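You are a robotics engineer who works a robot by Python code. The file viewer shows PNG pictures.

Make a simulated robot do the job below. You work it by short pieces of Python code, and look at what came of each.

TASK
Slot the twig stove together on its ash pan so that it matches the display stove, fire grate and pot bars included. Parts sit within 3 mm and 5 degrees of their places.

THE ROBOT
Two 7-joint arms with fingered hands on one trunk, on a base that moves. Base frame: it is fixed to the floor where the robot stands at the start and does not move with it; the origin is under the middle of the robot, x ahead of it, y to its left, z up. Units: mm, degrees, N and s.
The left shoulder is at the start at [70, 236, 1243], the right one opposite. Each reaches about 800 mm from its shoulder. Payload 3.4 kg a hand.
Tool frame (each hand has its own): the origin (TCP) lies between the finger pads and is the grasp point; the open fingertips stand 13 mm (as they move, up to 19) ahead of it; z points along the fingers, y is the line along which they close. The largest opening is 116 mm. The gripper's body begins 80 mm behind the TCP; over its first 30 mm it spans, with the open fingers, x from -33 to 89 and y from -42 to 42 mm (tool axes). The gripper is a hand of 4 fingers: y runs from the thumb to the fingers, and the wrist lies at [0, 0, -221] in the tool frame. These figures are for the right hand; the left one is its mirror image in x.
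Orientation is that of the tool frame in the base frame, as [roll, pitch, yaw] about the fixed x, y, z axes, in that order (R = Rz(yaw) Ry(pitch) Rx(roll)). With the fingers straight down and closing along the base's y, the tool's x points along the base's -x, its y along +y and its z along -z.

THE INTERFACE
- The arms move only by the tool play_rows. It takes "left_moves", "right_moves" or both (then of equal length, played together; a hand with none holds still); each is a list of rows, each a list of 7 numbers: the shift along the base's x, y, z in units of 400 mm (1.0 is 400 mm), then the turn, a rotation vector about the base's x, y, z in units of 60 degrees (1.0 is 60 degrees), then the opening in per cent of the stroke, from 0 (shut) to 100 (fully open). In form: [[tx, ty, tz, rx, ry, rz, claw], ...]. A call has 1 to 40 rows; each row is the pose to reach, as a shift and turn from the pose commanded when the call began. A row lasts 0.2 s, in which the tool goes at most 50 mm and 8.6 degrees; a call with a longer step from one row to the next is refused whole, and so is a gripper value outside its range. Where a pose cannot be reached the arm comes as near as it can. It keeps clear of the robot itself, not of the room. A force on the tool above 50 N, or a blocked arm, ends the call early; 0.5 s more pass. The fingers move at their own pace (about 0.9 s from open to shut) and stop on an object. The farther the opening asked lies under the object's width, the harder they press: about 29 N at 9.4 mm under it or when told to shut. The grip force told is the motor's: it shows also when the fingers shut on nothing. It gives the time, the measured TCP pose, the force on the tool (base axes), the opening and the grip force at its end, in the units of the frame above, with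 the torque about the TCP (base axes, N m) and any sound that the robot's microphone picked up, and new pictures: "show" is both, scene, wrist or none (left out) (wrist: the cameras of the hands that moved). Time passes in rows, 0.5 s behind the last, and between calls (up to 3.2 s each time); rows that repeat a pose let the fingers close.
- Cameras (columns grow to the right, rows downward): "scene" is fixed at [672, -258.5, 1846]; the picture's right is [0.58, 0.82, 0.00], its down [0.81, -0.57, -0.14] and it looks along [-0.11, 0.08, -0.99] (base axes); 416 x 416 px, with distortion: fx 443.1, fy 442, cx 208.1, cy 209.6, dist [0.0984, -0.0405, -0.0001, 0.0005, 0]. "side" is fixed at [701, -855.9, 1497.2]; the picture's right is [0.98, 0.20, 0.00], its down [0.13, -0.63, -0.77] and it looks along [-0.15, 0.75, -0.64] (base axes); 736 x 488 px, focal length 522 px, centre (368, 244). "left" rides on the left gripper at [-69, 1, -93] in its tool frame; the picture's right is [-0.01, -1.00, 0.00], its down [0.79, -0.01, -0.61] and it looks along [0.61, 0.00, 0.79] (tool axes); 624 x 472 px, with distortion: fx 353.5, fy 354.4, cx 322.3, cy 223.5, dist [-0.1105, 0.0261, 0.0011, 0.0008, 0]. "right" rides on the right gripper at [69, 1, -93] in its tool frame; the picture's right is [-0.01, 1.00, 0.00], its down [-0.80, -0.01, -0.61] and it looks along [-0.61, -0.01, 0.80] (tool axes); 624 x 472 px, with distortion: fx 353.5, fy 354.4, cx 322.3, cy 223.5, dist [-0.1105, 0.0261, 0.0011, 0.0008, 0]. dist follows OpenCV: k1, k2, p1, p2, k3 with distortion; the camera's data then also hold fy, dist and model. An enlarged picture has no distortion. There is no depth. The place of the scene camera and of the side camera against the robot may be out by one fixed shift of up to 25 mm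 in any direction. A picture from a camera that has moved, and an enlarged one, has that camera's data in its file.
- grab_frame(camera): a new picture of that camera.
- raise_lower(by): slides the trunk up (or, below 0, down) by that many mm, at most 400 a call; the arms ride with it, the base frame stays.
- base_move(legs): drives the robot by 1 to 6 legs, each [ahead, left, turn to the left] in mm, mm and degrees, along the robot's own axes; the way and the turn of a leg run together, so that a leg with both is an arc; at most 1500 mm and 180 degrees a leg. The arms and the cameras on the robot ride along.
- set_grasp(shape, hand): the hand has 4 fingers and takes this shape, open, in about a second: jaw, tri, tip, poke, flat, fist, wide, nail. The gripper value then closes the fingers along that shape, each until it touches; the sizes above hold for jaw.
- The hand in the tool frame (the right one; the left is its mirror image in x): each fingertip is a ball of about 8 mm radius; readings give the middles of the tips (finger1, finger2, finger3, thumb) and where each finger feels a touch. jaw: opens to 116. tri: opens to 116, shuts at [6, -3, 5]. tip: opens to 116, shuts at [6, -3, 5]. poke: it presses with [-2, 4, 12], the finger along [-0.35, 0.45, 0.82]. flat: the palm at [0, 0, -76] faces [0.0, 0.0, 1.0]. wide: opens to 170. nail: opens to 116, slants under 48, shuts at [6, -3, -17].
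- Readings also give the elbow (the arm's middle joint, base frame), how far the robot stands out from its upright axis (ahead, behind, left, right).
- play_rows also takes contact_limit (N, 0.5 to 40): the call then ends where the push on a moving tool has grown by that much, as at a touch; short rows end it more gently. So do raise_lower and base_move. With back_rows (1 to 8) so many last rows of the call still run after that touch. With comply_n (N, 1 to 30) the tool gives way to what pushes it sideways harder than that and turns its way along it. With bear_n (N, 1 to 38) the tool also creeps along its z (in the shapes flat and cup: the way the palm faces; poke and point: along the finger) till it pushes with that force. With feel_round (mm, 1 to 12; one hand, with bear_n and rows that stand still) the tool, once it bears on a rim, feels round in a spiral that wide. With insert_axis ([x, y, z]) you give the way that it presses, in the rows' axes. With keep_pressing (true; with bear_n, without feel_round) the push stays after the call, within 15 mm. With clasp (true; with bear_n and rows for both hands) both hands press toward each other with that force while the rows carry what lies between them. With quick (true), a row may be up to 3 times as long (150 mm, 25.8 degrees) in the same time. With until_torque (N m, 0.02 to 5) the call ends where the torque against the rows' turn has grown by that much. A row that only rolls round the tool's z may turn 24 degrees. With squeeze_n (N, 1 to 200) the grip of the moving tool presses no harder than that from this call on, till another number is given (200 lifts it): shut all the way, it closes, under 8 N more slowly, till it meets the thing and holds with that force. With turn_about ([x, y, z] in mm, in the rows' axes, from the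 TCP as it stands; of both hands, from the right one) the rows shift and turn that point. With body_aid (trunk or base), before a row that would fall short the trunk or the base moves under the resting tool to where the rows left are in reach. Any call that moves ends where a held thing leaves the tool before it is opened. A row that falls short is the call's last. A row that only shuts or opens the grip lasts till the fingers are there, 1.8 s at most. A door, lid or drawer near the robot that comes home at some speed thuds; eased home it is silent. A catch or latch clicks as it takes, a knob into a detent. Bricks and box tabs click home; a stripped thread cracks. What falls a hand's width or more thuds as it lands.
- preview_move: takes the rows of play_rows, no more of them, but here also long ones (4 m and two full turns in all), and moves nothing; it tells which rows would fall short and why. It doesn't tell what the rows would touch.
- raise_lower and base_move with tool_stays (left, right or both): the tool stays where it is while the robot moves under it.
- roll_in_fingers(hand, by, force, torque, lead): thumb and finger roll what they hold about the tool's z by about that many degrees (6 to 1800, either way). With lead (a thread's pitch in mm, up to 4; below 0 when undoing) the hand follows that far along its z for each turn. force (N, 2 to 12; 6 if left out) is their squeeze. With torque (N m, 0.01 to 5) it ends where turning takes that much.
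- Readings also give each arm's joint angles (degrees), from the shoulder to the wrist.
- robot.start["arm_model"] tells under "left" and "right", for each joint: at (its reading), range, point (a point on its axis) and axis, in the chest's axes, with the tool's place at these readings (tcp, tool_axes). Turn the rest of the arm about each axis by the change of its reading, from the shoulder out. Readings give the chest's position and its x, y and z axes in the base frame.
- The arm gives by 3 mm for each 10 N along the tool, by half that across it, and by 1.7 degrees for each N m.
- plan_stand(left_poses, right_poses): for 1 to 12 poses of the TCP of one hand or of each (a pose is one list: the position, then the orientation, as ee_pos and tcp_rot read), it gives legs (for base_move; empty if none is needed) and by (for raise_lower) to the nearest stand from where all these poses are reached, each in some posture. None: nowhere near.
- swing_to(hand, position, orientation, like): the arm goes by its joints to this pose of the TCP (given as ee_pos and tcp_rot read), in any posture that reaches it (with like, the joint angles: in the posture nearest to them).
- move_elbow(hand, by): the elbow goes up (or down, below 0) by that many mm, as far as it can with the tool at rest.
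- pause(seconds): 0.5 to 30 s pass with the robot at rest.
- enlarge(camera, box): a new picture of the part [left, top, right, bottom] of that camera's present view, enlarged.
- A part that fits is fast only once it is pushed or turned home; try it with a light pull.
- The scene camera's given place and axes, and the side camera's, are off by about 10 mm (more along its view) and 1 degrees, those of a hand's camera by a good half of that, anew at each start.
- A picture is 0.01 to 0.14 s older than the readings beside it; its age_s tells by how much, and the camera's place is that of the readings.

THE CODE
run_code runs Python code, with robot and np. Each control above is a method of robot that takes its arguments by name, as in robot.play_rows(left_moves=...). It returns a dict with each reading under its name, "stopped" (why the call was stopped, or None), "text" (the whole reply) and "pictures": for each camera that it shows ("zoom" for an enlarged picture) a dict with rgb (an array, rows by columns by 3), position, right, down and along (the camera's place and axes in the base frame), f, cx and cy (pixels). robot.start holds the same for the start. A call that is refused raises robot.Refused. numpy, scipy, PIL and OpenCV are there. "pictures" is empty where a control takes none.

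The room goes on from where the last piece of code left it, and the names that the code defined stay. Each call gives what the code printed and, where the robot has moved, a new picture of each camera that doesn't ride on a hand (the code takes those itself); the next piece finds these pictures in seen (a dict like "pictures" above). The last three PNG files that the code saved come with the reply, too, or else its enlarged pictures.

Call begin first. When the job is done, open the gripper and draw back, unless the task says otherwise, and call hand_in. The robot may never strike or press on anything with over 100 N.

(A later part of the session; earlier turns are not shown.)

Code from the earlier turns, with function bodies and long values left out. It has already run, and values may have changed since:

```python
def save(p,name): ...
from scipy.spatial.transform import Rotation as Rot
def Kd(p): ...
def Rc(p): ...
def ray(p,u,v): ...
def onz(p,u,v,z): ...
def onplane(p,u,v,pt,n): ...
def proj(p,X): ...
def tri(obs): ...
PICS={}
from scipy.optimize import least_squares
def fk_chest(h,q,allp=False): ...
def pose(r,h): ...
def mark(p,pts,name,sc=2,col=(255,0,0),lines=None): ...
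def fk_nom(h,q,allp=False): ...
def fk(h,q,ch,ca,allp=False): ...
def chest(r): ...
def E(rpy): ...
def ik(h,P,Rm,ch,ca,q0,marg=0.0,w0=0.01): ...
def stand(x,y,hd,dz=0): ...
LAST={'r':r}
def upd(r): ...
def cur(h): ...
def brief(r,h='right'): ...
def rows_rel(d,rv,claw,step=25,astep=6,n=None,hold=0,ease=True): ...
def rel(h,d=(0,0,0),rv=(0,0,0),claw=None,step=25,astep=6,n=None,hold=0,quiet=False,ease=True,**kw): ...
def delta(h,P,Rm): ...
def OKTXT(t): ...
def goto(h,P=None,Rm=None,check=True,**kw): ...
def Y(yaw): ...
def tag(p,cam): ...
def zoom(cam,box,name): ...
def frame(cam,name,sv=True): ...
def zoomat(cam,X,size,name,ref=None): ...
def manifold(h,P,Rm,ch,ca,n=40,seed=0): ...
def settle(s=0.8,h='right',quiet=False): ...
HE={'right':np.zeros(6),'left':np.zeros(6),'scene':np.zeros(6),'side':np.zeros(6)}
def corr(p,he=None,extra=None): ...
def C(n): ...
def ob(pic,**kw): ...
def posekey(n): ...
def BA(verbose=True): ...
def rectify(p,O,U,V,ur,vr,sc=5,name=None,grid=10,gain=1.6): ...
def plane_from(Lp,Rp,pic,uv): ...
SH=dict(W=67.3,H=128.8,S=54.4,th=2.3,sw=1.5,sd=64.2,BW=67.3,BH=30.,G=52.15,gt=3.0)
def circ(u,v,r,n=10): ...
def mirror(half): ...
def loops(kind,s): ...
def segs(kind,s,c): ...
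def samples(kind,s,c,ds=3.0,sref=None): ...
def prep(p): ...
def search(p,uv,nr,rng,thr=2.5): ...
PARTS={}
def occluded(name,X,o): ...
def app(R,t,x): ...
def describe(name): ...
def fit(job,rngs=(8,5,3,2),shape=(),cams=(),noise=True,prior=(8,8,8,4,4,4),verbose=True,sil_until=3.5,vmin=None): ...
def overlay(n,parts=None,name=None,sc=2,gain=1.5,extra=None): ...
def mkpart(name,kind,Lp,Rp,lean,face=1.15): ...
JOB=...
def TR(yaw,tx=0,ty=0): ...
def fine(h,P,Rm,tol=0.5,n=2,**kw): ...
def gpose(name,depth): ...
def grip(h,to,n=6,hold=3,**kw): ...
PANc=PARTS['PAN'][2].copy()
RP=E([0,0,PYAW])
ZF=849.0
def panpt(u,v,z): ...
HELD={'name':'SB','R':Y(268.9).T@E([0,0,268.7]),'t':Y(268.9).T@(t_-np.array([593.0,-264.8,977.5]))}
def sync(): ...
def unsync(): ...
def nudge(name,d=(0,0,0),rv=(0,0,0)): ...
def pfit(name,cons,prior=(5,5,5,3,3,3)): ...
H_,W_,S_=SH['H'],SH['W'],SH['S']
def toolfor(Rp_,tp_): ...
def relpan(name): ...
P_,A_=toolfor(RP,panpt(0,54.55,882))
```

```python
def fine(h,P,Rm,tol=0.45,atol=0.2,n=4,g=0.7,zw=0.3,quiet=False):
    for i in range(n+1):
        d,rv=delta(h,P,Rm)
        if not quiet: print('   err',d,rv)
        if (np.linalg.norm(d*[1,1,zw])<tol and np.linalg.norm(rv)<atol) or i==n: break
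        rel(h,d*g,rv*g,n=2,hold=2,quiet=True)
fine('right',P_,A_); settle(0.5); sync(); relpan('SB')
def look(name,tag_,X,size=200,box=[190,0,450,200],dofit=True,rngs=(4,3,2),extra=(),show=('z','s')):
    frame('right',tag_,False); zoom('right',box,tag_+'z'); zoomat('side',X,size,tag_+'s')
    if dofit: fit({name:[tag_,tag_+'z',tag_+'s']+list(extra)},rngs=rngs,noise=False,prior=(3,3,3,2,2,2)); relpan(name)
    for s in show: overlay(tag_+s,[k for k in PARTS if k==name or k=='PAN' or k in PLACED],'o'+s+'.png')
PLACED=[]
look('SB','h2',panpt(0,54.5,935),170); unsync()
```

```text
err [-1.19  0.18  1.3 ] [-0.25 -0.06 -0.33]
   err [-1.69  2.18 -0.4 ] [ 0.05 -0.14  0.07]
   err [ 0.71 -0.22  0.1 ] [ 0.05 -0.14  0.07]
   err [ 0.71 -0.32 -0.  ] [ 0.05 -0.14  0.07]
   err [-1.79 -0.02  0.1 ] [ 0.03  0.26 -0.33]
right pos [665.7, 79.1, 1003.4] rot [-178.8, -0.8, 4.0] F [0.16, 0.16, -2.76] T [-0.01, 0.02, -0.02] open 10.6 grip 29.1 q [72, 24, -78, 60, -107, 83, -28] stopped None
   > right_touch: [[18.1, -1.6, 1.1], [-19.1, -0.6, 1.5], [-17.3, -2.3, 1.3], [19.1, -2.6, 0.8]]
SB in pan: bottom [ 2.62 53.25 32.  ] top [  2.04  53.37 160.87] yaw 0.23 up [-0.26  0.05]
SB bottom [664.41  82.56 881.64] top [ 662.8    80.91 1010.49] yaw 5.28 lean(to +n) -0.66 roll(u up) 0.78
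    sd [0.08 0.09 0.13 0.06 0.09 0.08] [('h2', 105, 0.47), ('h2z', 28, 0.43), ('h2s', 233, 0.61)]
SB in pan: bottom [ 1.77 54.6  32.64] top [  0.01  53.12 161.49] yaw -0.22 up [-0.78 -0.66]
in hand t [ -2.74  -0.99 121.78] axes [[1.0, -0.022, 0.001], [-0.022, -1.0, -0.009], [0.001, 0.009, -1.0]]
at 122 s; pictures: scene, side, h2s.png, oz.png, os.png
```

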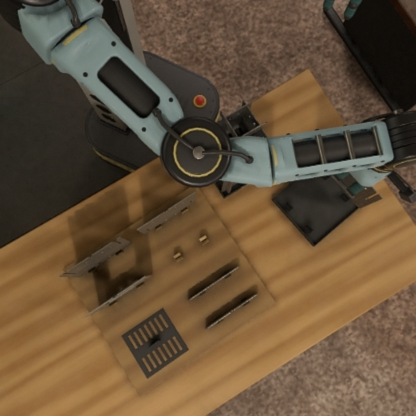

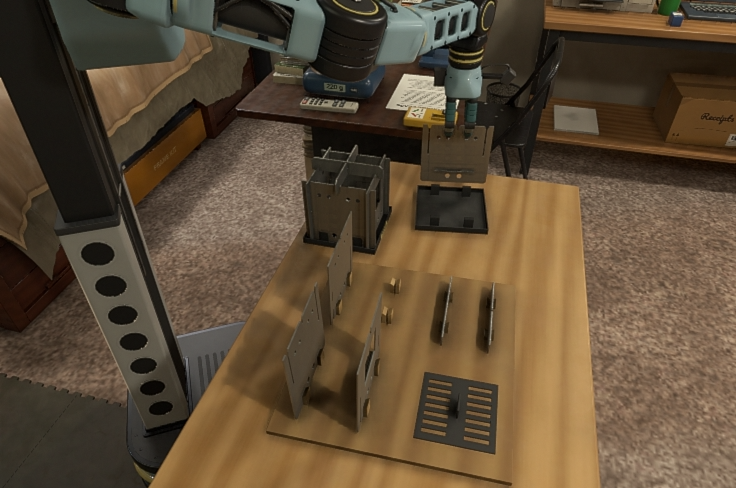

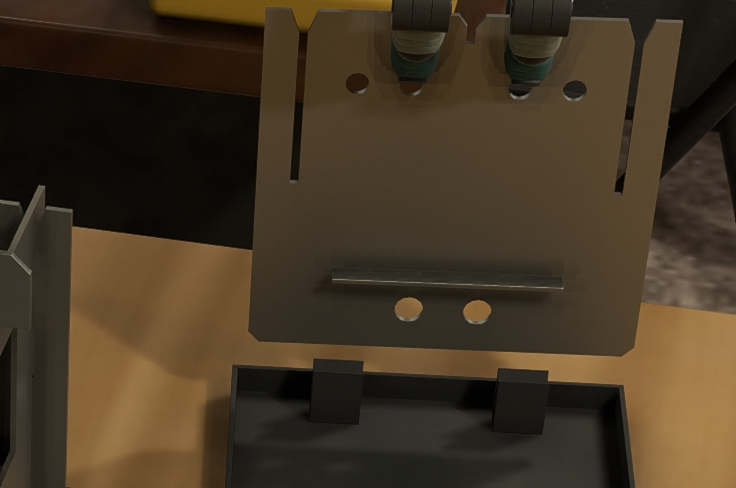

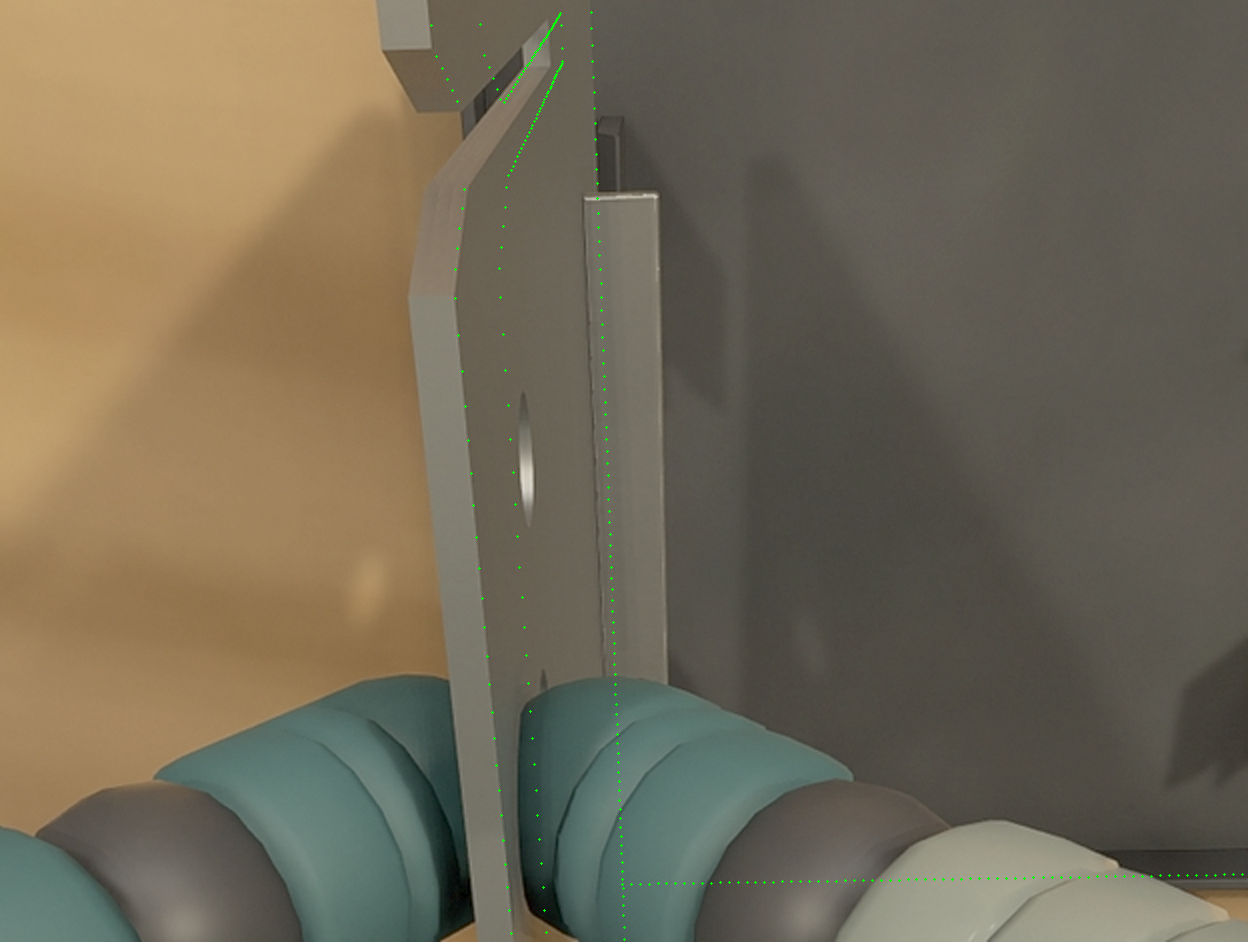

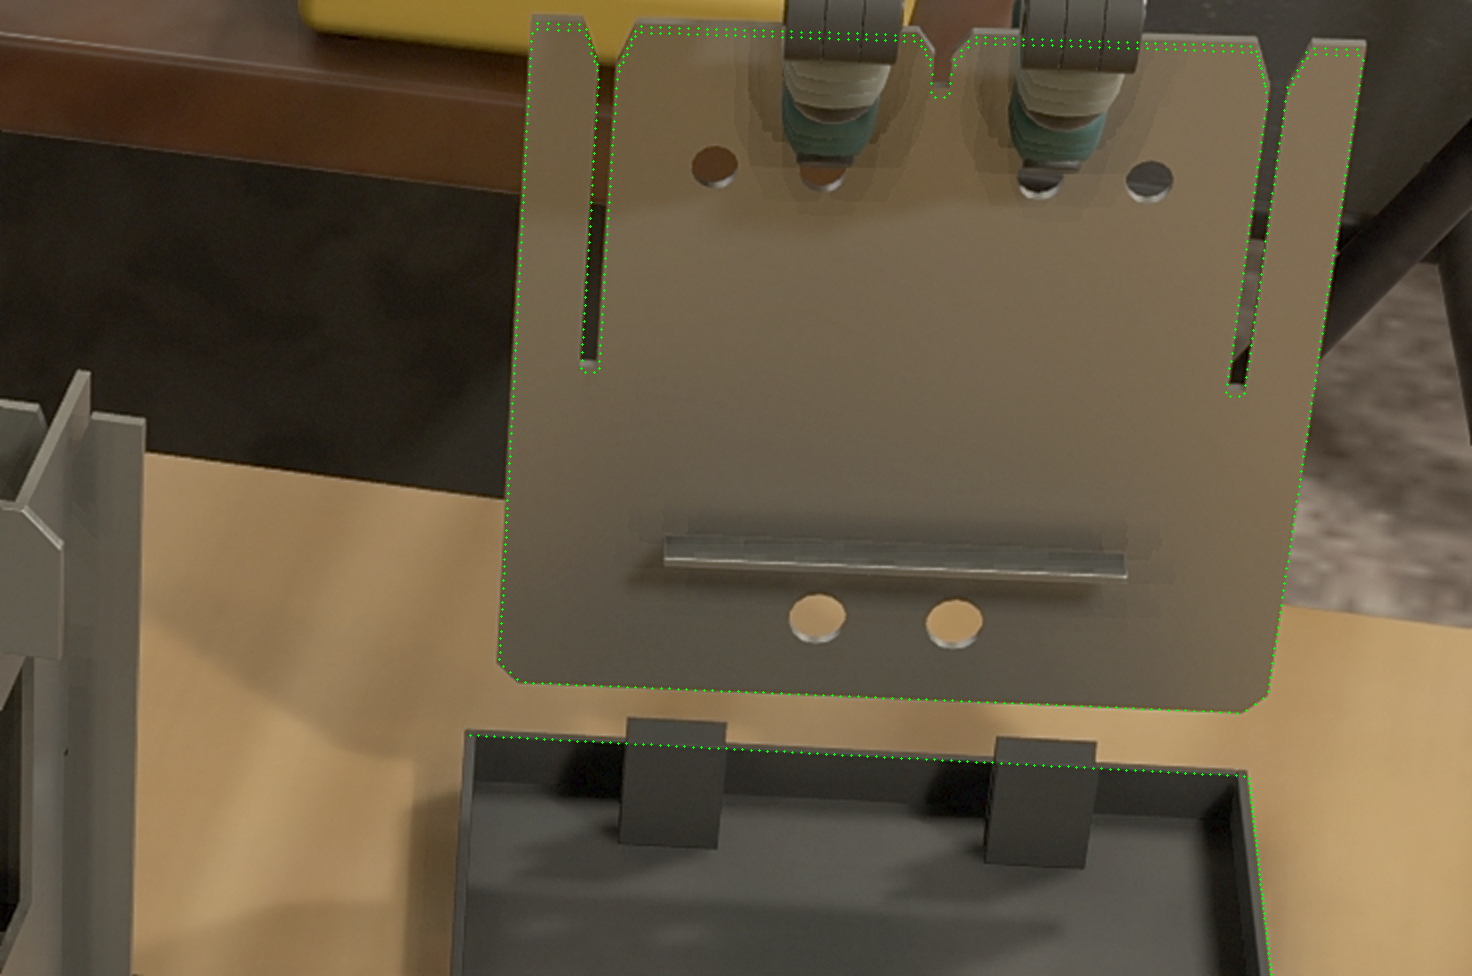

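```python
for n in('v2a','v3a','v4a','v6a','v7a','v10a','g1','g2','h1','h1z','h2','h2z'):
    p=PICS[n]; T,A=p['tcp']; print(n,(p['position']-T)@A,np.degrees(Rot.from_matrix((Rc(p)@A)@(Rc(PICS['v2a'])@PICS['v2a']['tcp'][1]).T).as_rotvec()))
r=robot.grab_frame(camera='right'); print(r.keys(), r['text'])
r=settle(0.5)
```

```text
v2a [ 69.04   1.64 -91.08] [-0. -0. -0.]
v3a [ 68.96   0.94 -91.66] [-0.16 -0.15  0.01]
v4a [ 69.5    0.43 -92.22] [ 0.14 -0.21  0.08]
v6a [ 68.19   1.51 -89.71] [ 0.04 -0.19 -0.12]
v7a [ 67.57   2.06 -91.58] [0.17 0.04 0.07]
v10a [ 67.6    1.95 -91.76] [-0.04 -0.27  0.08]
g1 [ 69.23   1.55 -92.5 ] [ 0.07 -0.27 -0.09]
g2 [ 68.42   0.87 -92.2 ] [ 0.03 -0.19 -0.14]
h1 [ 69.33   0.65 -92.68] [-0.   -0.2   0.07]
h1z [ 69.33   0.65 -92.68] [-0.   -0.2   0.07]
h2 [ 66.8   -1.07 -92.47] [ 0.05 -0.23 -0.15]
h2z [ 66.8   -1.07 -92.47] [ 0.05 -0.23 -0.15]
dict_keys(['stopped', 'text', 'taken', 'pictures']) taken
right pos [665.8, 79.0, 1003.3] rot [-178.8, -0.8, 4.0] F [-0.39, -0.04, -2.3] T [-0.02, 0.01, 0.01] open 10.6 grip 28.8 q [72, 23, -78, 60, -107, 83, -28] stopped None
   > right_touch: [[17.9, -0.7, 0.4], [-19.2, 0.3, 1.1], [-17.2, -1.8, 0.8], [19.0, -3.2, 0.9]]
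at 123 s; pictures: scene, side
```

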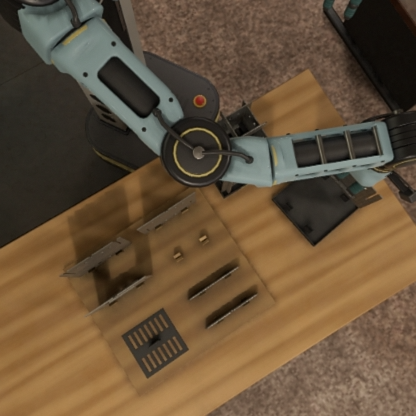

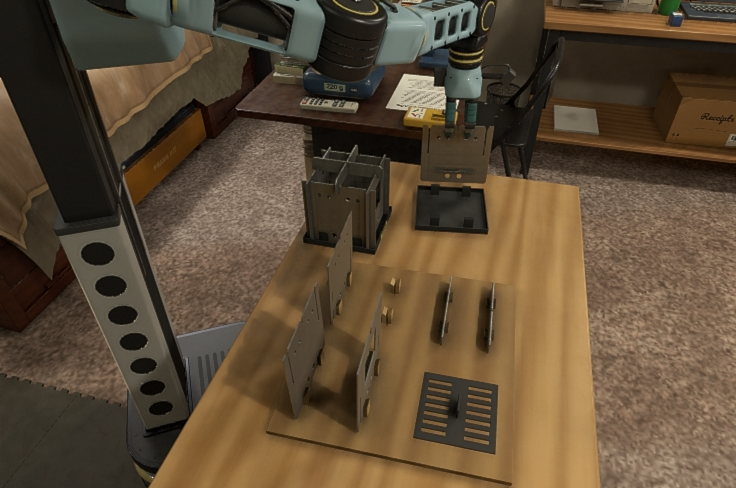

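```python
ks={}
for n,p in PICS.items():
    if p.get('cam')=='right' and 'tcp' in p: ks[posekey(n)]=p
MP=np.mean([(p['position']-p['tcp'][0])@p['tcp'][1] for p in ks.values()],0)
MR=Rot.from_matrix([Rc(p)@p['tcp'][1] for p in ks.values()]).mean().as_matrix(); print(len(ks),MP,MR)
def tool_from(p):
    U_,_,Vt=np.linalg.svd(Rc(p)); A=(U_@Vt).T@MR; return np.array(p['position'])-A@MP,A
def cur(h):
    if h=='right': return tool_from(robot.grab_frame(camera='right')['pictures']['right'])
    return pose(LAST['r'],h)
def tag(p,cam):
    p['cam']=cam; return p
# in-hand pose from the first look, now tied to the camera pose
T,A=tool_from(PICS['h1']); R1=E([0,0,7.32])@Rot.from_euler('xy',[-1.23,0.48],degrees=True).as_matrix()
HELD['R']=A.T@R1; HELD['t']=A.T@(np.array([659.79,82.09,918.39])-T)
sync(); relpan('SB')
look('SB','h2',panpt(0,54.5,935),170); unsync()
```

```text
18 [ 68.72   1.19 -92.1 ] [[-0.01  1.   -0.  ]
 [-0.79 -0.01 -0.61]
 [-0.61 -0.01  0.8 ]]
SB in pan: bottom [-0.09 54.55 31.75] top [ -0.52  55.03 160.62] yaw 0.05 up [-0.19  0.21]
SB bottom [664.43  81.8  882.01] top [ 662.45   82.67 1010.86] yaw 5.40 lean(to +n) 0.47 roll(u up) 0.84
    sd [0.08 0.1  0.1  0.07 0.07 0.06] [('h2', 144, 0.38), ('h2z', 68, 0.31), ('h2s', 258, 0.71)]
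SB in pan: bottom [ 1.71 53.85 33.01] top [ -0.17  54.9  161.86] yaw -0.10 up [-0.84  0.47]
in hand t [ -0.72   1.52 121.71] axes [[1.0, -0.026, -0.001], [-0.026, -0.999, -0.026], [-0.001, 0.026, -1.0]]
at 123 s; pictures: h2s.png, oz.png, os.png
```

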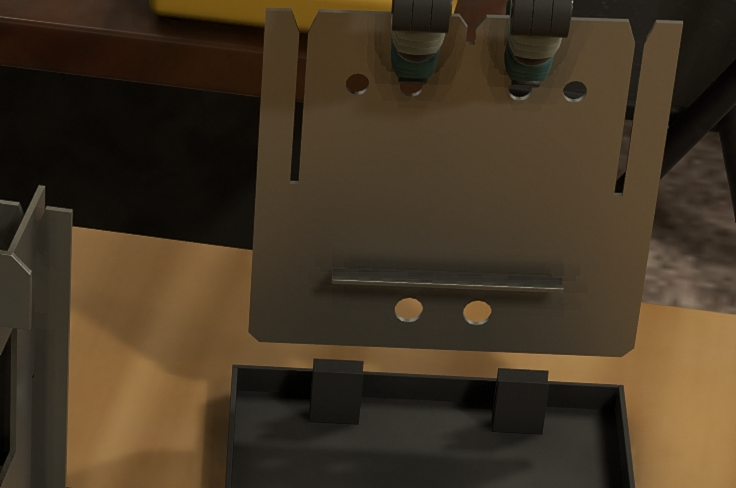

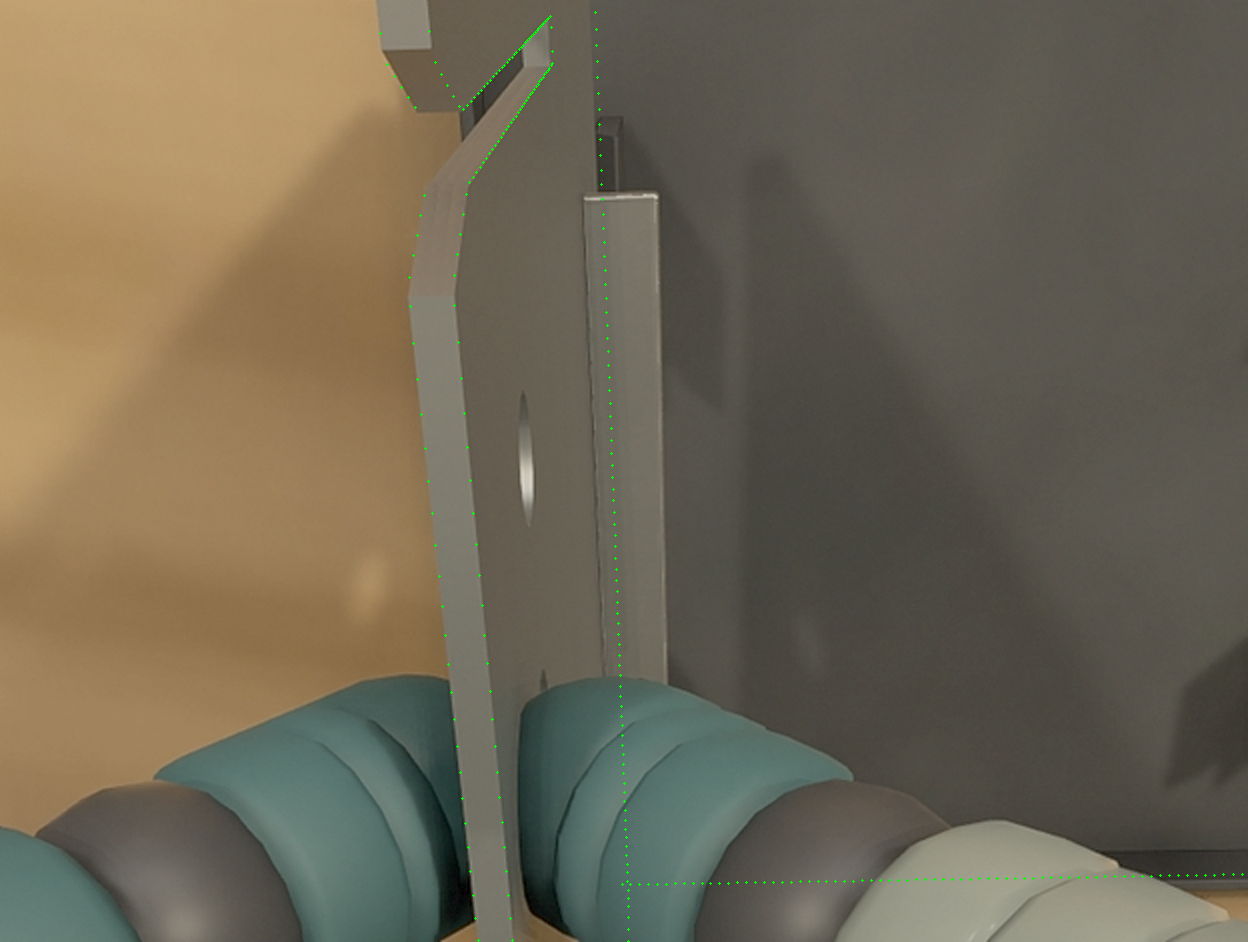

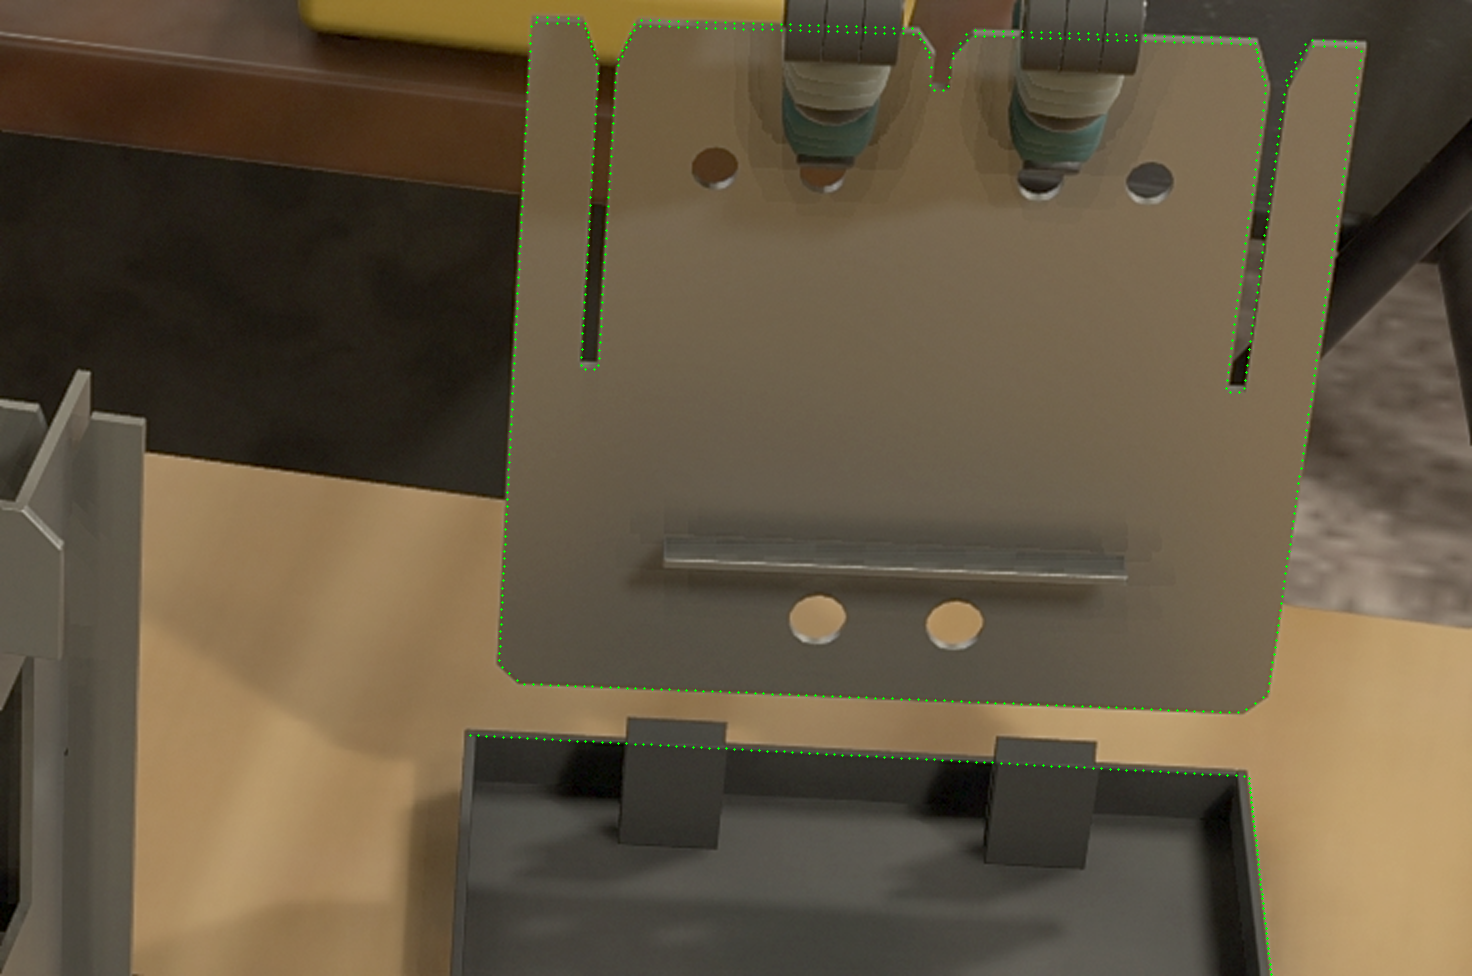

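```python
import inspect
_segs0=segs
SH['PO']=70.85; SH['PI']=69.2; SH['PH']=12.0
def segs(kind,s,c):
    if kind!='pan': return _segs0(kind,s,c)
    out=[]
    for G,sg in ((s['PO'],1),(s['PI'],-1)):
        lp=[(-G,-G),(G,-G),(G,G),(-G,G)]
        for i in range(4):
            a,b=np.array(lp[i]),np.array(lp[(i+1)%4]); m=np.array([b[1]-a[1],a[0]-b[0]]); vis=m@(c[:2]-a)>0
            out.append((np.r_[a,0],np.r_[b,0],bool(sg>0 and not vis)))
            if sg>0 and vis: out.append((np.r_[a,-s['PH']],np.r_[b,-s['PH']],False))
    return out
NOISE=np.array([.5,.5,.5,.12,.12,.12])
def fit(job,rngs=(8,5,3,2),shape=(),cams=(),noise=True,prior=(8,8,8,4,4,4),verbose=True,sil_until=3.5,vmin=None,fixed=()):
    names=list(job); pics=sorted({p for v in job.values() for p in v}); pk=sorted({posekey(n) for n in pics if PICS[n]['cam'] in('left','right')}) if noise else []
    n1=6*len(names); n2=n1+len(shape); n3=n2+6*len(cams); x=np.zeros(n3+6*len(pk)); P0=dict(PARTS); S0=dict(SH); H0={c:HE[c].copy() for c in HE}
    PR=np.array([np.full(6,.01) if k in fixed else prior for k in names],float)
    def unpack(x):
        ps={k:app(P0[k][1],P0[k][2],x[6*i:6*i+6]) for i,k in enumerate(names)}
        s=dict(S0); s.update({k:S0[k]+x[n1+i] for i,k in enumerate(shape)}); cs={}
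        for n in pics:
            p=PICS[n]; he=H0[p['cam']]+(x[n2+6*cams.index(p['cam']):][:6] if p['cam'] in cams else 0); k=posekey(n)
            cs[n]=corr(p,he,x[n3+6*pk.index(k):][:6] if k in pk else None)
        return ps,s,cs
    for rng in rngs:
        ps,s,cs=unpack(x); data=[]
        for k in names: PARTS[k]=(P0[k][0],)+ps[k]
        for k in names:
            R,t=ps[k]; kind=P0[k][0]
            for n in job[k]:
                p=cs[n]; c=(p['position']-t)@R; P,T,F=samples(kind,s,c); X=P@R.T+t
                uv=proj(p,X); tg=proj(p,X+.5*T@R.T)-uv; ln=np.linalg.norm(tg,axis=1); tg/=ln[:,None]+1e-9; nr=np.c_[-tg[:,1],tg[:,0]]
                cam_=(X-p['position'])@Rc(p).T
                off,ok,mag=search(PICS[n],uv,nr,rng); ok&=~occluded(k,X,p['position'],PICS[n].get('parts'))&(ln>0.12)&(cam_[:,2]>20)&(np.hypot(cam_[:,0],cam_[:,1])<1.4*cam_[:,2])
                if rng>sil_until: ok&=F
                if vmin is not None: ok&=P[:,2]>=vmin
                J=[(samples(kind,{**s,q:s[q]+.1},c,sref=s)[0]-P)[ok]/.1 for q in shape]
                if ok.sum(): data.append((k,n,P[ok],J,(uv+off[:,None]*nr)[ok],nr[ok],dict(s)))
        def f(x,det=False):
            ps,s,cs=unpack(x); res=[]
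            for k,n,P,J,tg,nr,sr in data:
                for q,j in zip(shape,J): P=P+j*(s[q]-sr[q])
                res.append(((proj(cs[n],P@ps[k][0].T+ps[k][1])-tg)*nr).sum(1))
            if det: return res
            cc=max(.6,rng/4); e=np.concatenate(res); e=np.sign(e)*cc*np.sqrt(np.log1p((e/cc)**2))/1.5
            pr=[(x[:n1].reshape(-1,6)/PR).ravel(),x[n1:n2]/3,(x[n3:].reshape(-1,6)/NOISE).ravel()]
            for i,c in enumerate(cams): pr.append((H0[c]+x[n2+6*i:][:6])/(np.array([5,5,5,.6,.6,.6]) if c in('left','right') else np.array([25,25,25,1.5,1.5,1.5])))
            return np.r_[e,np.concatenate(pr)]
        sol=least_squares(f,x,max_nfev=15); x=sol.x
    ps,s,cs=unpack(x); SH.update(s); sd=np.sqrt(np.diag(np.linalg.pinv(sol.jac.T@sol.jac)))
    for k in names: PARTS[k]=(P0[k][0],)+ps[k]
    for i,c in enumerate(cams): HE[c]=H0[c]+x[n2+6*i:][:6]; print(c,HE[c],'sd',sd[n2+6*i:][:6])
    if shape: print({k:round(float(SH[k]),2) for k in shape})
    if verbose:
        for i,k in enumerate(names):
            if k not in fixed: describe(k)
            print('    ',k,'sd',sd[6*i:6*i+6],[(d[1],len(e),round(float(np.median(np.abs(e))),2)) for d,e in zip(data,f(x,True)) if d[0]==k])
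    for k,e in zip(pk,x[n3:].reshape(-1,6)): EXTRA[k]=e.copy()
    LAST['x']=(pk,x[n3:].reshape(-1,6))
EXTRA={}
def C(n): return corr(PICS[n],None,EXTRA.get(posekey(n)))
def occluded(name,X,o,parts=None):
    occ=np.zeros(len(X),bool)
    for k,(kind,R,t) in (parts or PARTS).items():
        if k==name or kind in('grate','pan'): continue
        a=(o-t)@R; b=(X-t)@R; lam=a[1]/(a[1]-b[:,1]+1e-9); q=a+lam[:,None]*(b-a)
        Hh=SH['BH'] if kind.startswith('bar') else SH['H']
        occ|=(lam>0)&(lam<0.997)&(np.abs(q[:,0])<SH['W']+1)&(q[:,2]>-1)&(q[:,2]<Hh+1)
    return occ
keepSB=PARTS['SB']; PARTS['SB']=('side',E([0,0,-91.31])@E([1.5,0,0]),np.array([593.82,-265.03,858.7]))
PARTS['PAN']=('pan',RP,np.array([667.7,27.8,859.7]))
k,R_,t_=PARTS['GR']; PARTS['GR']=(k,R_,np.r_[t_[:2],858.6])
fit(JOB,rngs=(4,3,2,1.5),shape=('W','H','S','G','PO','PI','PH'),cams=('right','side','scene'))
print(np.sqrt((LAST['x'][1]**2).mean(0)))
PARTS['SB']=keepSB
overlay('dp',['PAN'],'a.png'); overlay('v3a',['PAN'],'b.png')
```

```text
right [ 5.09 -3.31 11.04 -0.1  -0.17  0.35] sd [0.35 0.62 0.72 0.05 0.07 0.06]
side [-21.16   4.02  10.49   0.08   0.33  -0.31] sd [0.82 0.97 0.89 0.05 0.06 0.06]
scene [-15.44 -14.28  -1.87   0.06  -0.13   0.33] sd [3.83 4.15 1.41 0.24 0.22 0.07]
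{'W': 67.68, 'H': 129.08, 'S': 54.73, 'G': 52.51, 'PO': 70.63, 'PI': 68.84, 'PH': 12.58}
SB bottom [ 593.49 -264.65  857.68] top [ 590.18 -264.4   986.71] yaw -91.33 lean(to +n) -1.47 roll(u up) 0.08
     SB sd [0.28 0.34 1.01 0.11 0.07 0.07] [('v6a', 253, 0.1), ('v5b', 311, 0.11), ('v9b', 258, 0.12), ('dw2', 292, 0.16)]
FR bottom [ 589.61 -433.77  857.83] top [ 592.27 -434.    986.88] yaw -91.34 lean(to +n) 1.18 roll(u up) -0.07
     FR sd [0.36 0.34 0.99 0.07 0.07 0.06] [('v7a', 377, 0.21), ('v8b', 385, 0.16), ('v9a', 433, 0.17), ('v7c', 146, 0.26), ('dw1', 417, 0.17)]
SA bottom [ 505.08 -431.83  858.11] top [ 501.69 -431.9   987.15] yaw -91.33 lean(to +n) -1.50 roll(u up) -0.07
     SA sd [0.39 0.39 1.02 0.09 0.08 0.07] [('v7c', 196, 0.1), ('v9a', 314, 0.1), ('v7a', 109, 0.08), ('v8b', 182, 0.31), ('dw1', 295, 0.08)]
BK bottom [ 508.91 -262.34  858.27] top [ 511.65 -262.49  987.32] yaw -91.36 lean(to +n) 1.22 roll(u up) -0.04
     BK sd [0.31 0.37 1.03 0.11 0.08 0.07] [('v5b', 270, 0.08), ('v9b', 291, 0.22), ('v6', 137, 0.38), ('dw2', 275, 0.17)]
GR bottom [ 713.83 -441.56  857.61] top [ 713.83 -441.56  857.61] yaw -1.33 lean(to +n) -0.10 roll(u up) -0.25
     GR sd [0.38 0.35 0.97 0.11 0.14 0.07] [('v7b', 172, 0.18), ('v8a', 210, 0.24), ('v10a', 140, 0.32), ('v11a', 72, 0.08), ('dg', 175, 0.21), ('sg', 210, 0.18)]
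PAN bottom [667.61  26.79 860.96] top [667.61  26.79 860.96] yaw 5.49 lean(to +n) -0.07 roll(u up) -0.04
     PAN sd [0.35 0.37 1.02 0.06 0.07 0.07] [('v1b', 445, 0.12), ('v2a', 412, 0.12), ('v3a', 415, 0.14), ('v4a', 415, 0.16), ('v13a', 256, 0.12), ('dp', 430, 0.2), ('sp', 393, 0.14)]
BU bottom [ 683.09 -266.41  857.51] top [ 683.2  -266.36  883.28] yaw -91.41 lean(to +n) 0.26 roll(u up) 0.11
     BU sd [0.3  0.37 0.91 0.22 0.14 0.08] [('v12a', 129, 0.18), ('v10b', 147, 0.25), ('v11b', 144, 0.07), ('v5a', 152, 0.11)]
BL bottom [ 752.89 -268.08  857.32] top [ 752.98 -268.06  883.09] yaw -91.40 lean(to +n) 0.18 roll(u up) 0.04
     BL sd [0.33 0.38 1.   0.19 0.16 0.1 ] [('v12a', 137, 0.18), ('v10b', 154, 0.14), ('v11b', 128, 0.25), ('v5a', 145, 0.06)]
[0.25 0.31 0.58 0.07 0.06 0.04]
at 123 s; pictures: a.png, b.png
```

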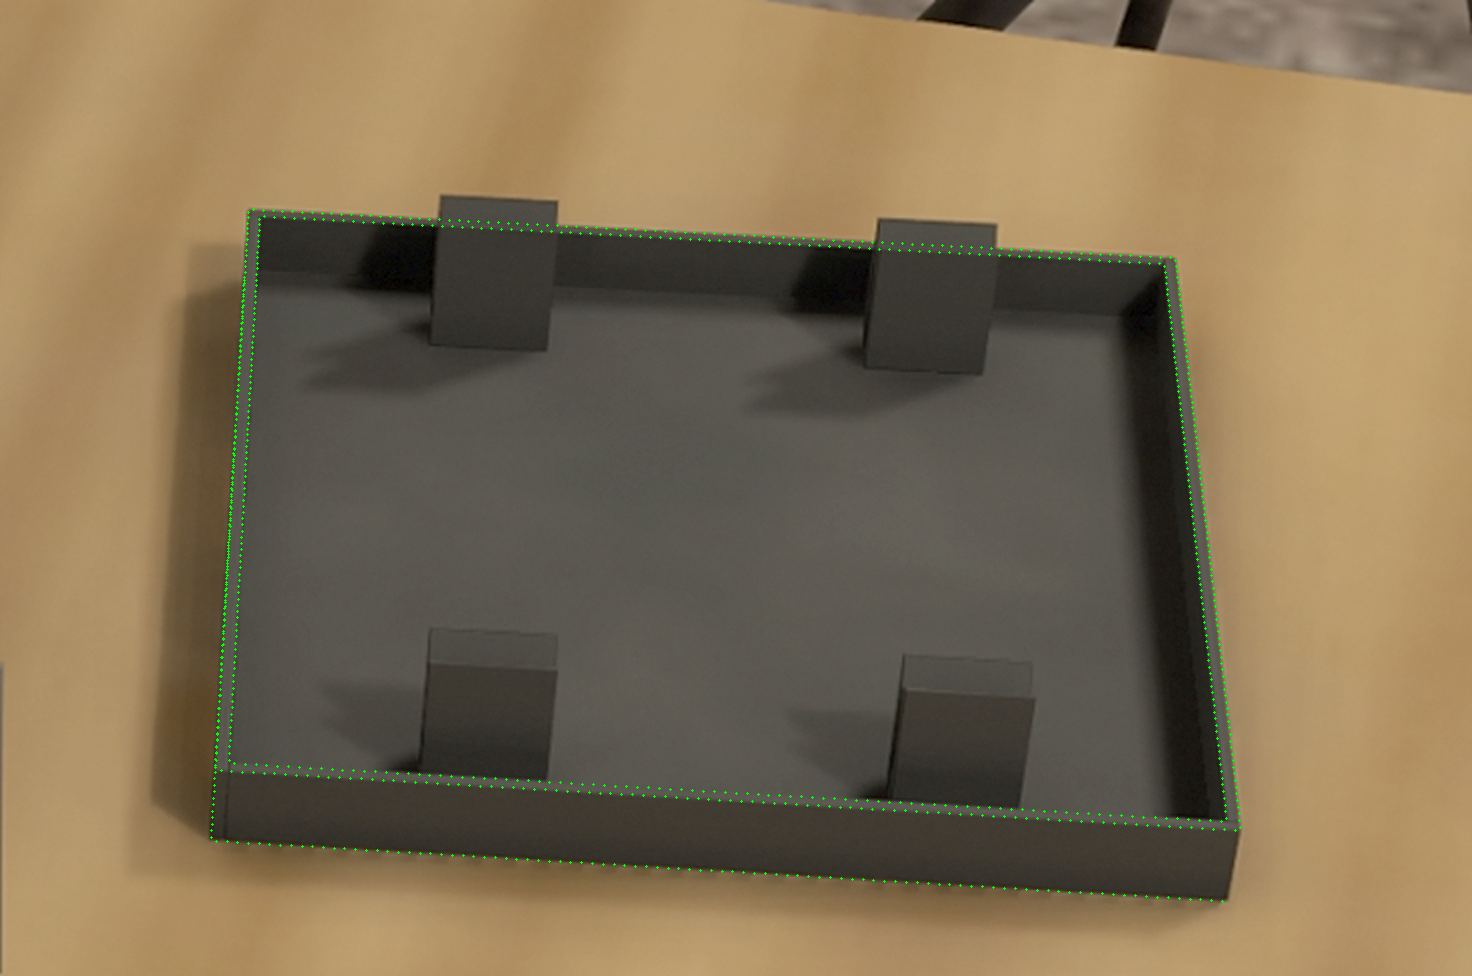

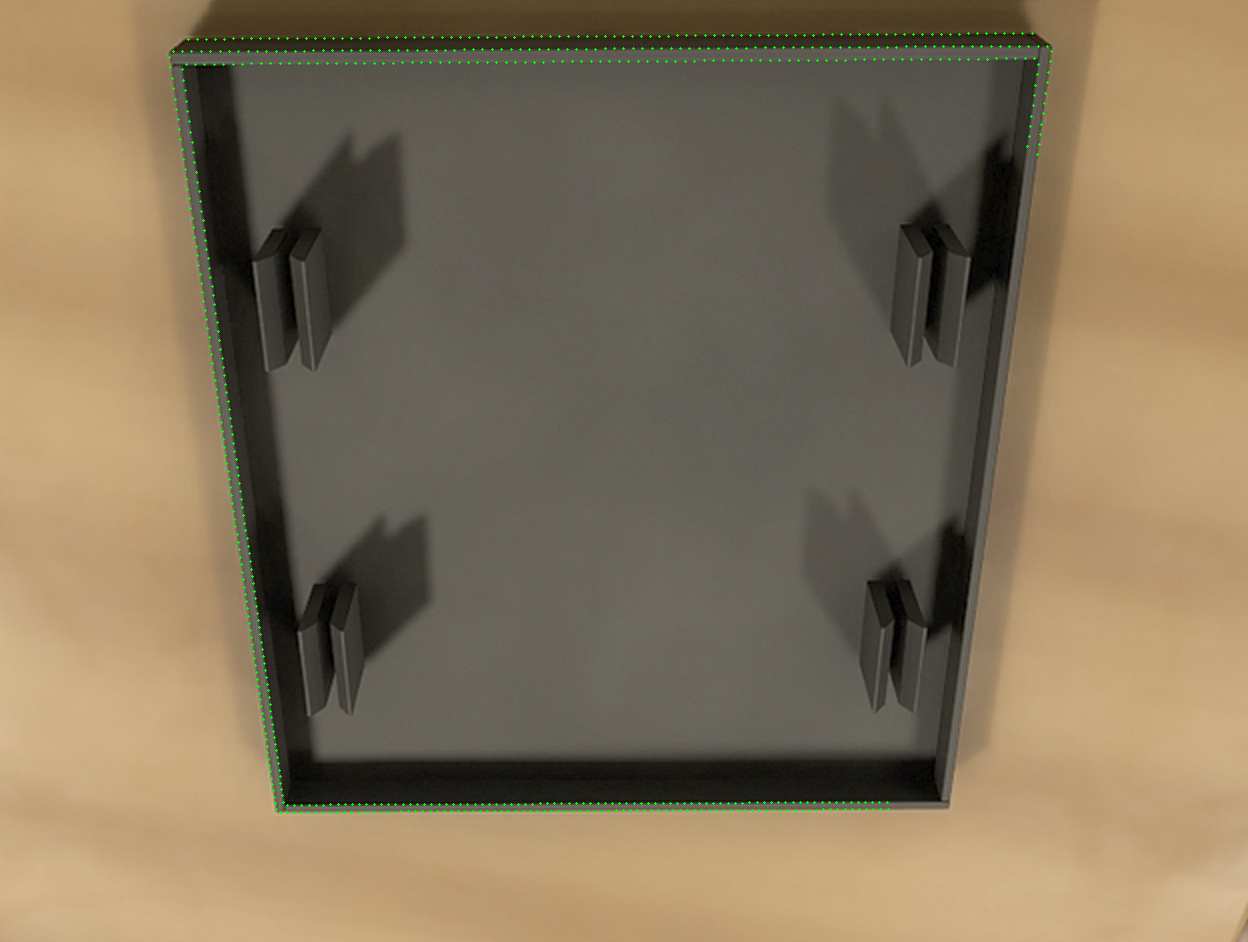

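```python
PANc=PARTS['PAN'][2].copy(); PYAW=5.49; RP=E([0,0,PYAW]); ZF=850.4
def tool_fit(n):
    p=PICS[n]; return tool_from(corr(p,EXTRA.get(posekey(n),np.zeros(6))))
def look(name,tag_,X,size=200,box=[190,0,450,200],rngs=(4,3,2),extra=(),show=('z','s'),held=True,take=True,refs=None,prior=(3,3,3,2,2,2)):
    if take: frame('right',tag_,False); zoom('right',box,tag_+'z'); zoomat('side',X,size,tag_+'s')
    refs=['PAN'] if refs is None else refs
    job={name:[tag_,tag_+'z',tag_+'s']+list(extra)}; job.update({k:[tag_,tag_+'z'] for k in refs})
    fit(job,rngs=rngs,prior=prior,fixed=refs); relpan(name); print('pose corr',EXTRA[posekey(tag_)])
    if held:
        T,A=tool_fit(tag_); k,R_,t_=PARTS[name]; HELD['R']=A.T@R_; HELD['t']=A.T@(t_-T); print('in hand',HELD['t'],HELD['R'].round(3).tolist())
    for s in show: overlay(tag_+s,[k for k in PARTS if k==name or k=='PAN' or k in PLACED],'o'+s+'.png')
look('SB','h2',None,take=False,show=('','s'))
```

```text
SB bottom [664.18  80.28 883.92] top [ 662.84   80.85 1012.99] yaw 5.46 lean(to +n) 0.31 roll(u up) 0.57
     SB sd [0.05 0.24 0.15 0.07 0.06 0.1 ] [('h2', 147, 0.29), ('h2z', 68, 0.15), ('h2s', 306, 0.33)]
     PAN sd [0.01 0.01 0.01 0.01 0.01 0.01] [('h2', 113, 0.27), ('h2z', 13, 0.92)]
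SB in pan: bottom [ 1.7  53.58 33.52] top [  0.42  54.27 162.59] yaw -0.03 up [-0.57  0.31]
pose corr [ 0.99  0.31  0.13 -0.07 -0.2  -0.03]
in hand [ -0.97   1.21 119.77] [[1.0, -0.026, 0.005], [-0.026, -0.999, -0.021], [0.005, 0.02, -1.0]]
at 123 s; pictures: o.png, os.png
```

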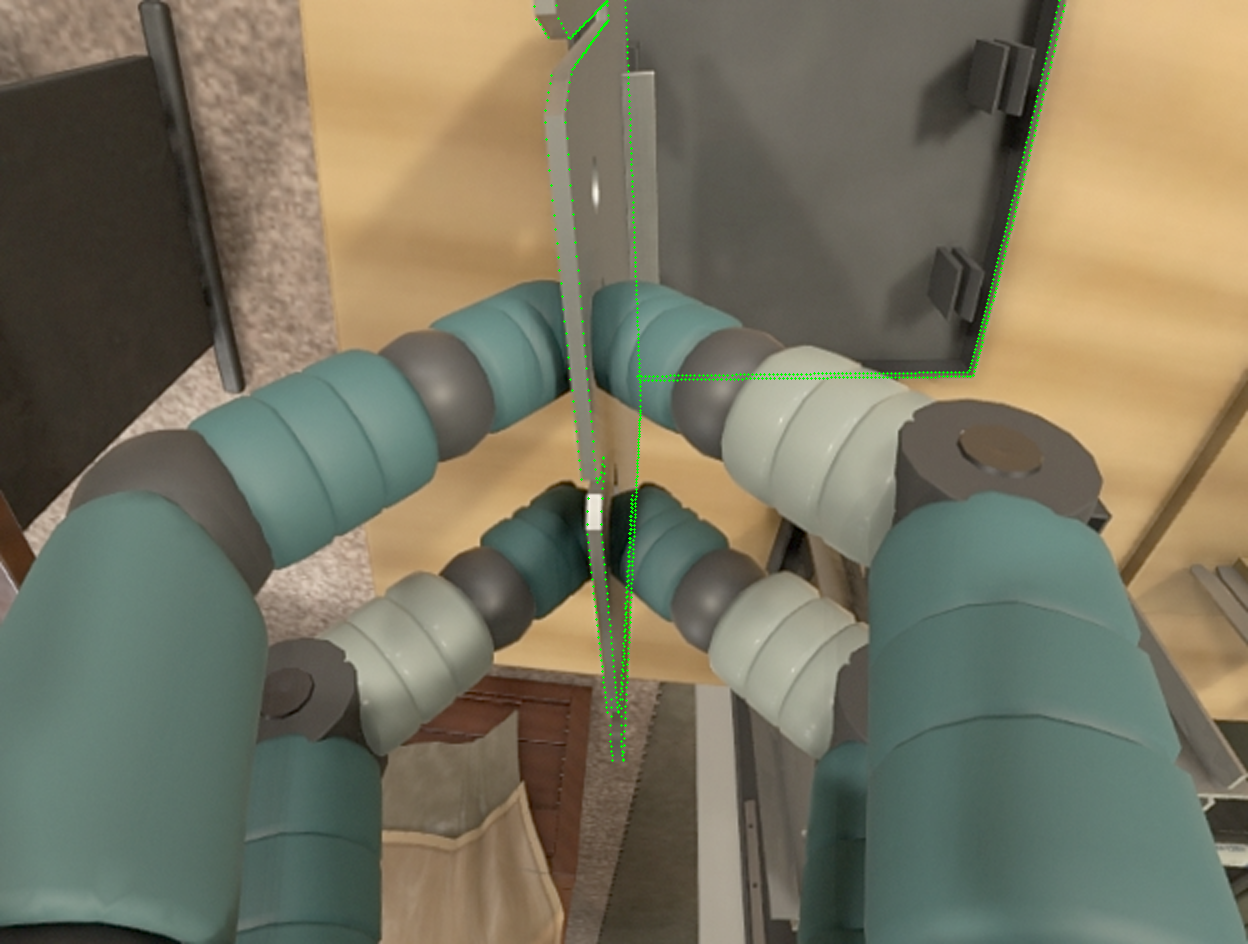

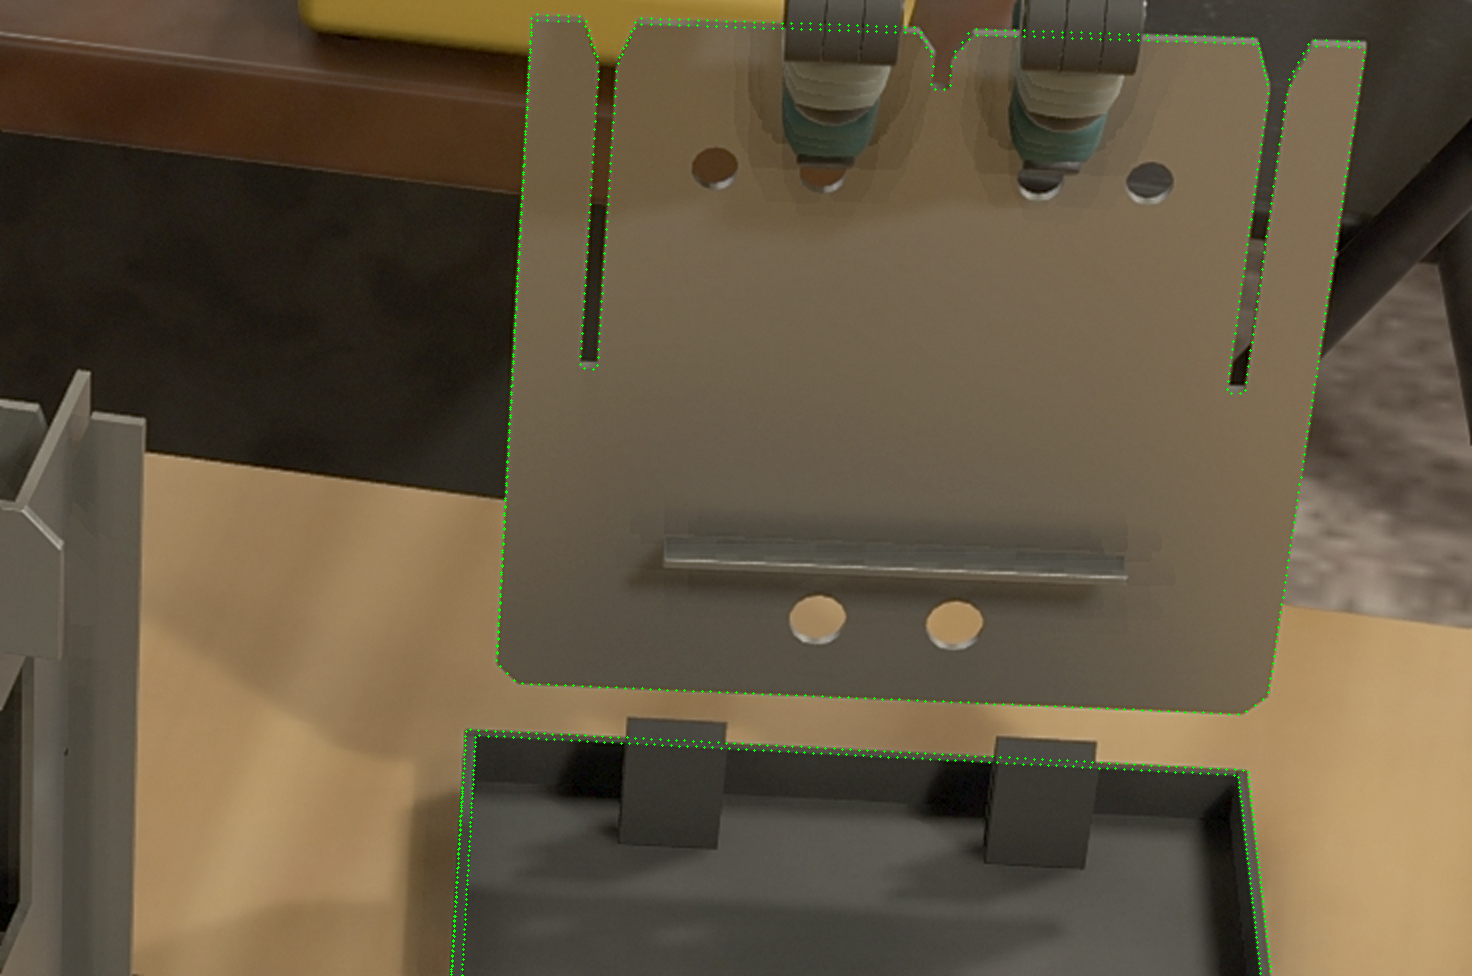

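```python
def partmove(name,Rd,td,T=None,**kw):
    k,R_,t_=PARTS[name]; Tt=t_-(R_@HELD['R'].T)@HELD['t']; dR=Rd@R_.T
    d=td+dR@(Tt-t_)-Tt; rv=np.degrees(Rot.from_matrix(dR).as_rotvec()); print('move',d,rv)
    kw.setdefault('hold',2); r=rel('right',d,rv,**kw)
    if not r['stopped']: PARTS[name]=(k,Rd,td)
    return r
def look(name,tag_,X,size=200,box=[190,0,450,200],rngs=(5,3,2),extra=(),show=('z','s'),held=True,take=True,refs=None,prior=(3,3,3,2,2,2),dofit=True):
    if take:
        frame('right',tag_,False); zoom('right',box,tag_+'z'); zoomat('side',X,size,tag_+'s'); EXTRA.pop(posekey(tag_),None)
        if held: T,A=tool_from(PICS[tag_]); PARTS[name]=(PARTS[name][0],A@HELD['R'],T+A@HELD['t'])
    refs=['PAN'] if refs is None else refs
    job={name:[tag_,tag_+'z',tag_+'s']+list(extra)}; job.update({k:[tag_,tag_+'z'] for k in refs})
    if dofit:
        fit(job,rngs=rngs,prior=prior,fixed=refs); print('pose corr',EXTRA[posekey(tag_)])
        if held:
            T,A=tool_fit(tag_); k,R_,t_=PARTS[name]; HELD['R']=A.T@R_; HELD['t']=A.T@(t_-T); print('in hand',HELD['t'],HELD['R'].round(3).tolist())
    relpan(name)
    for s in show: overlay(tag_+s,[k for k in PARTS if k==name or k=='PAN' or k in PLACED],'o'+s+'.png')
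partmove('SB',RP,panpt(0,54.6,ZF+28),step=2,quiet=True)
partmove('SB',RP,panpt(0,54.6,ZF+17),step=2,contact_limit=3)
look('SB','h3',panpt(0,54.5,920),170)
```

```text
move [-0.54  0.33 -5.52] [0.25 0.6  0.04]
move [  0.   0. -11.] [0. 0. 0.]
right pos [663.8, 80.7, 988.2] rot [-178.4, -0.2, 3.9] F [0.18, 0.04, -2.3] T [-0.01, 0.02, 0.03] open 10.6 grip 28.6 q [70, 22, -78, 58, -107, 81, -30] stopped None
   > right_touch: [[17.5, -1.7, 0.9], [-20.0, 0.0, 1.3], [-18.7, -2.2, 1.9], [17.9, -2.8, 0.3]]
SB bottom [660.75  82.88 868.01] top [661.77  81.83 997.08] yaw 5.31 lean(to +n) -0.51 roll(u up) -0.41
     SB sd [0.06 0.24 0.18 0.09 0.07 0.1 ] [('h3', 161, 0.33), ('h3z', 76, 0.35), ('h3s', 278, 0.52)]
     PAN sd [0.01 0.01 0.01 0.01 0.01 0.01] [('h3', 115, 0.14), ('h3z', 10, 1.06)]
pose corr [ 0.87  0.87  0.47 -0.01 -0.16 -0.05]
in hand [ -1.94   0.57 119.7 ] [[1.0, -0.026, 0.01], [-0.025, -1.0, -0.016], [0.01, 0.016, -1.0]]
SB in pan: bottom [-1.46 56.49 17.61] top [ -0.55  55.35 146.68] yaw -0.18 up [ 0.4  -0.51]
at 126 s; pictures: scene, side, h3s.png, oz.png, os.png
```

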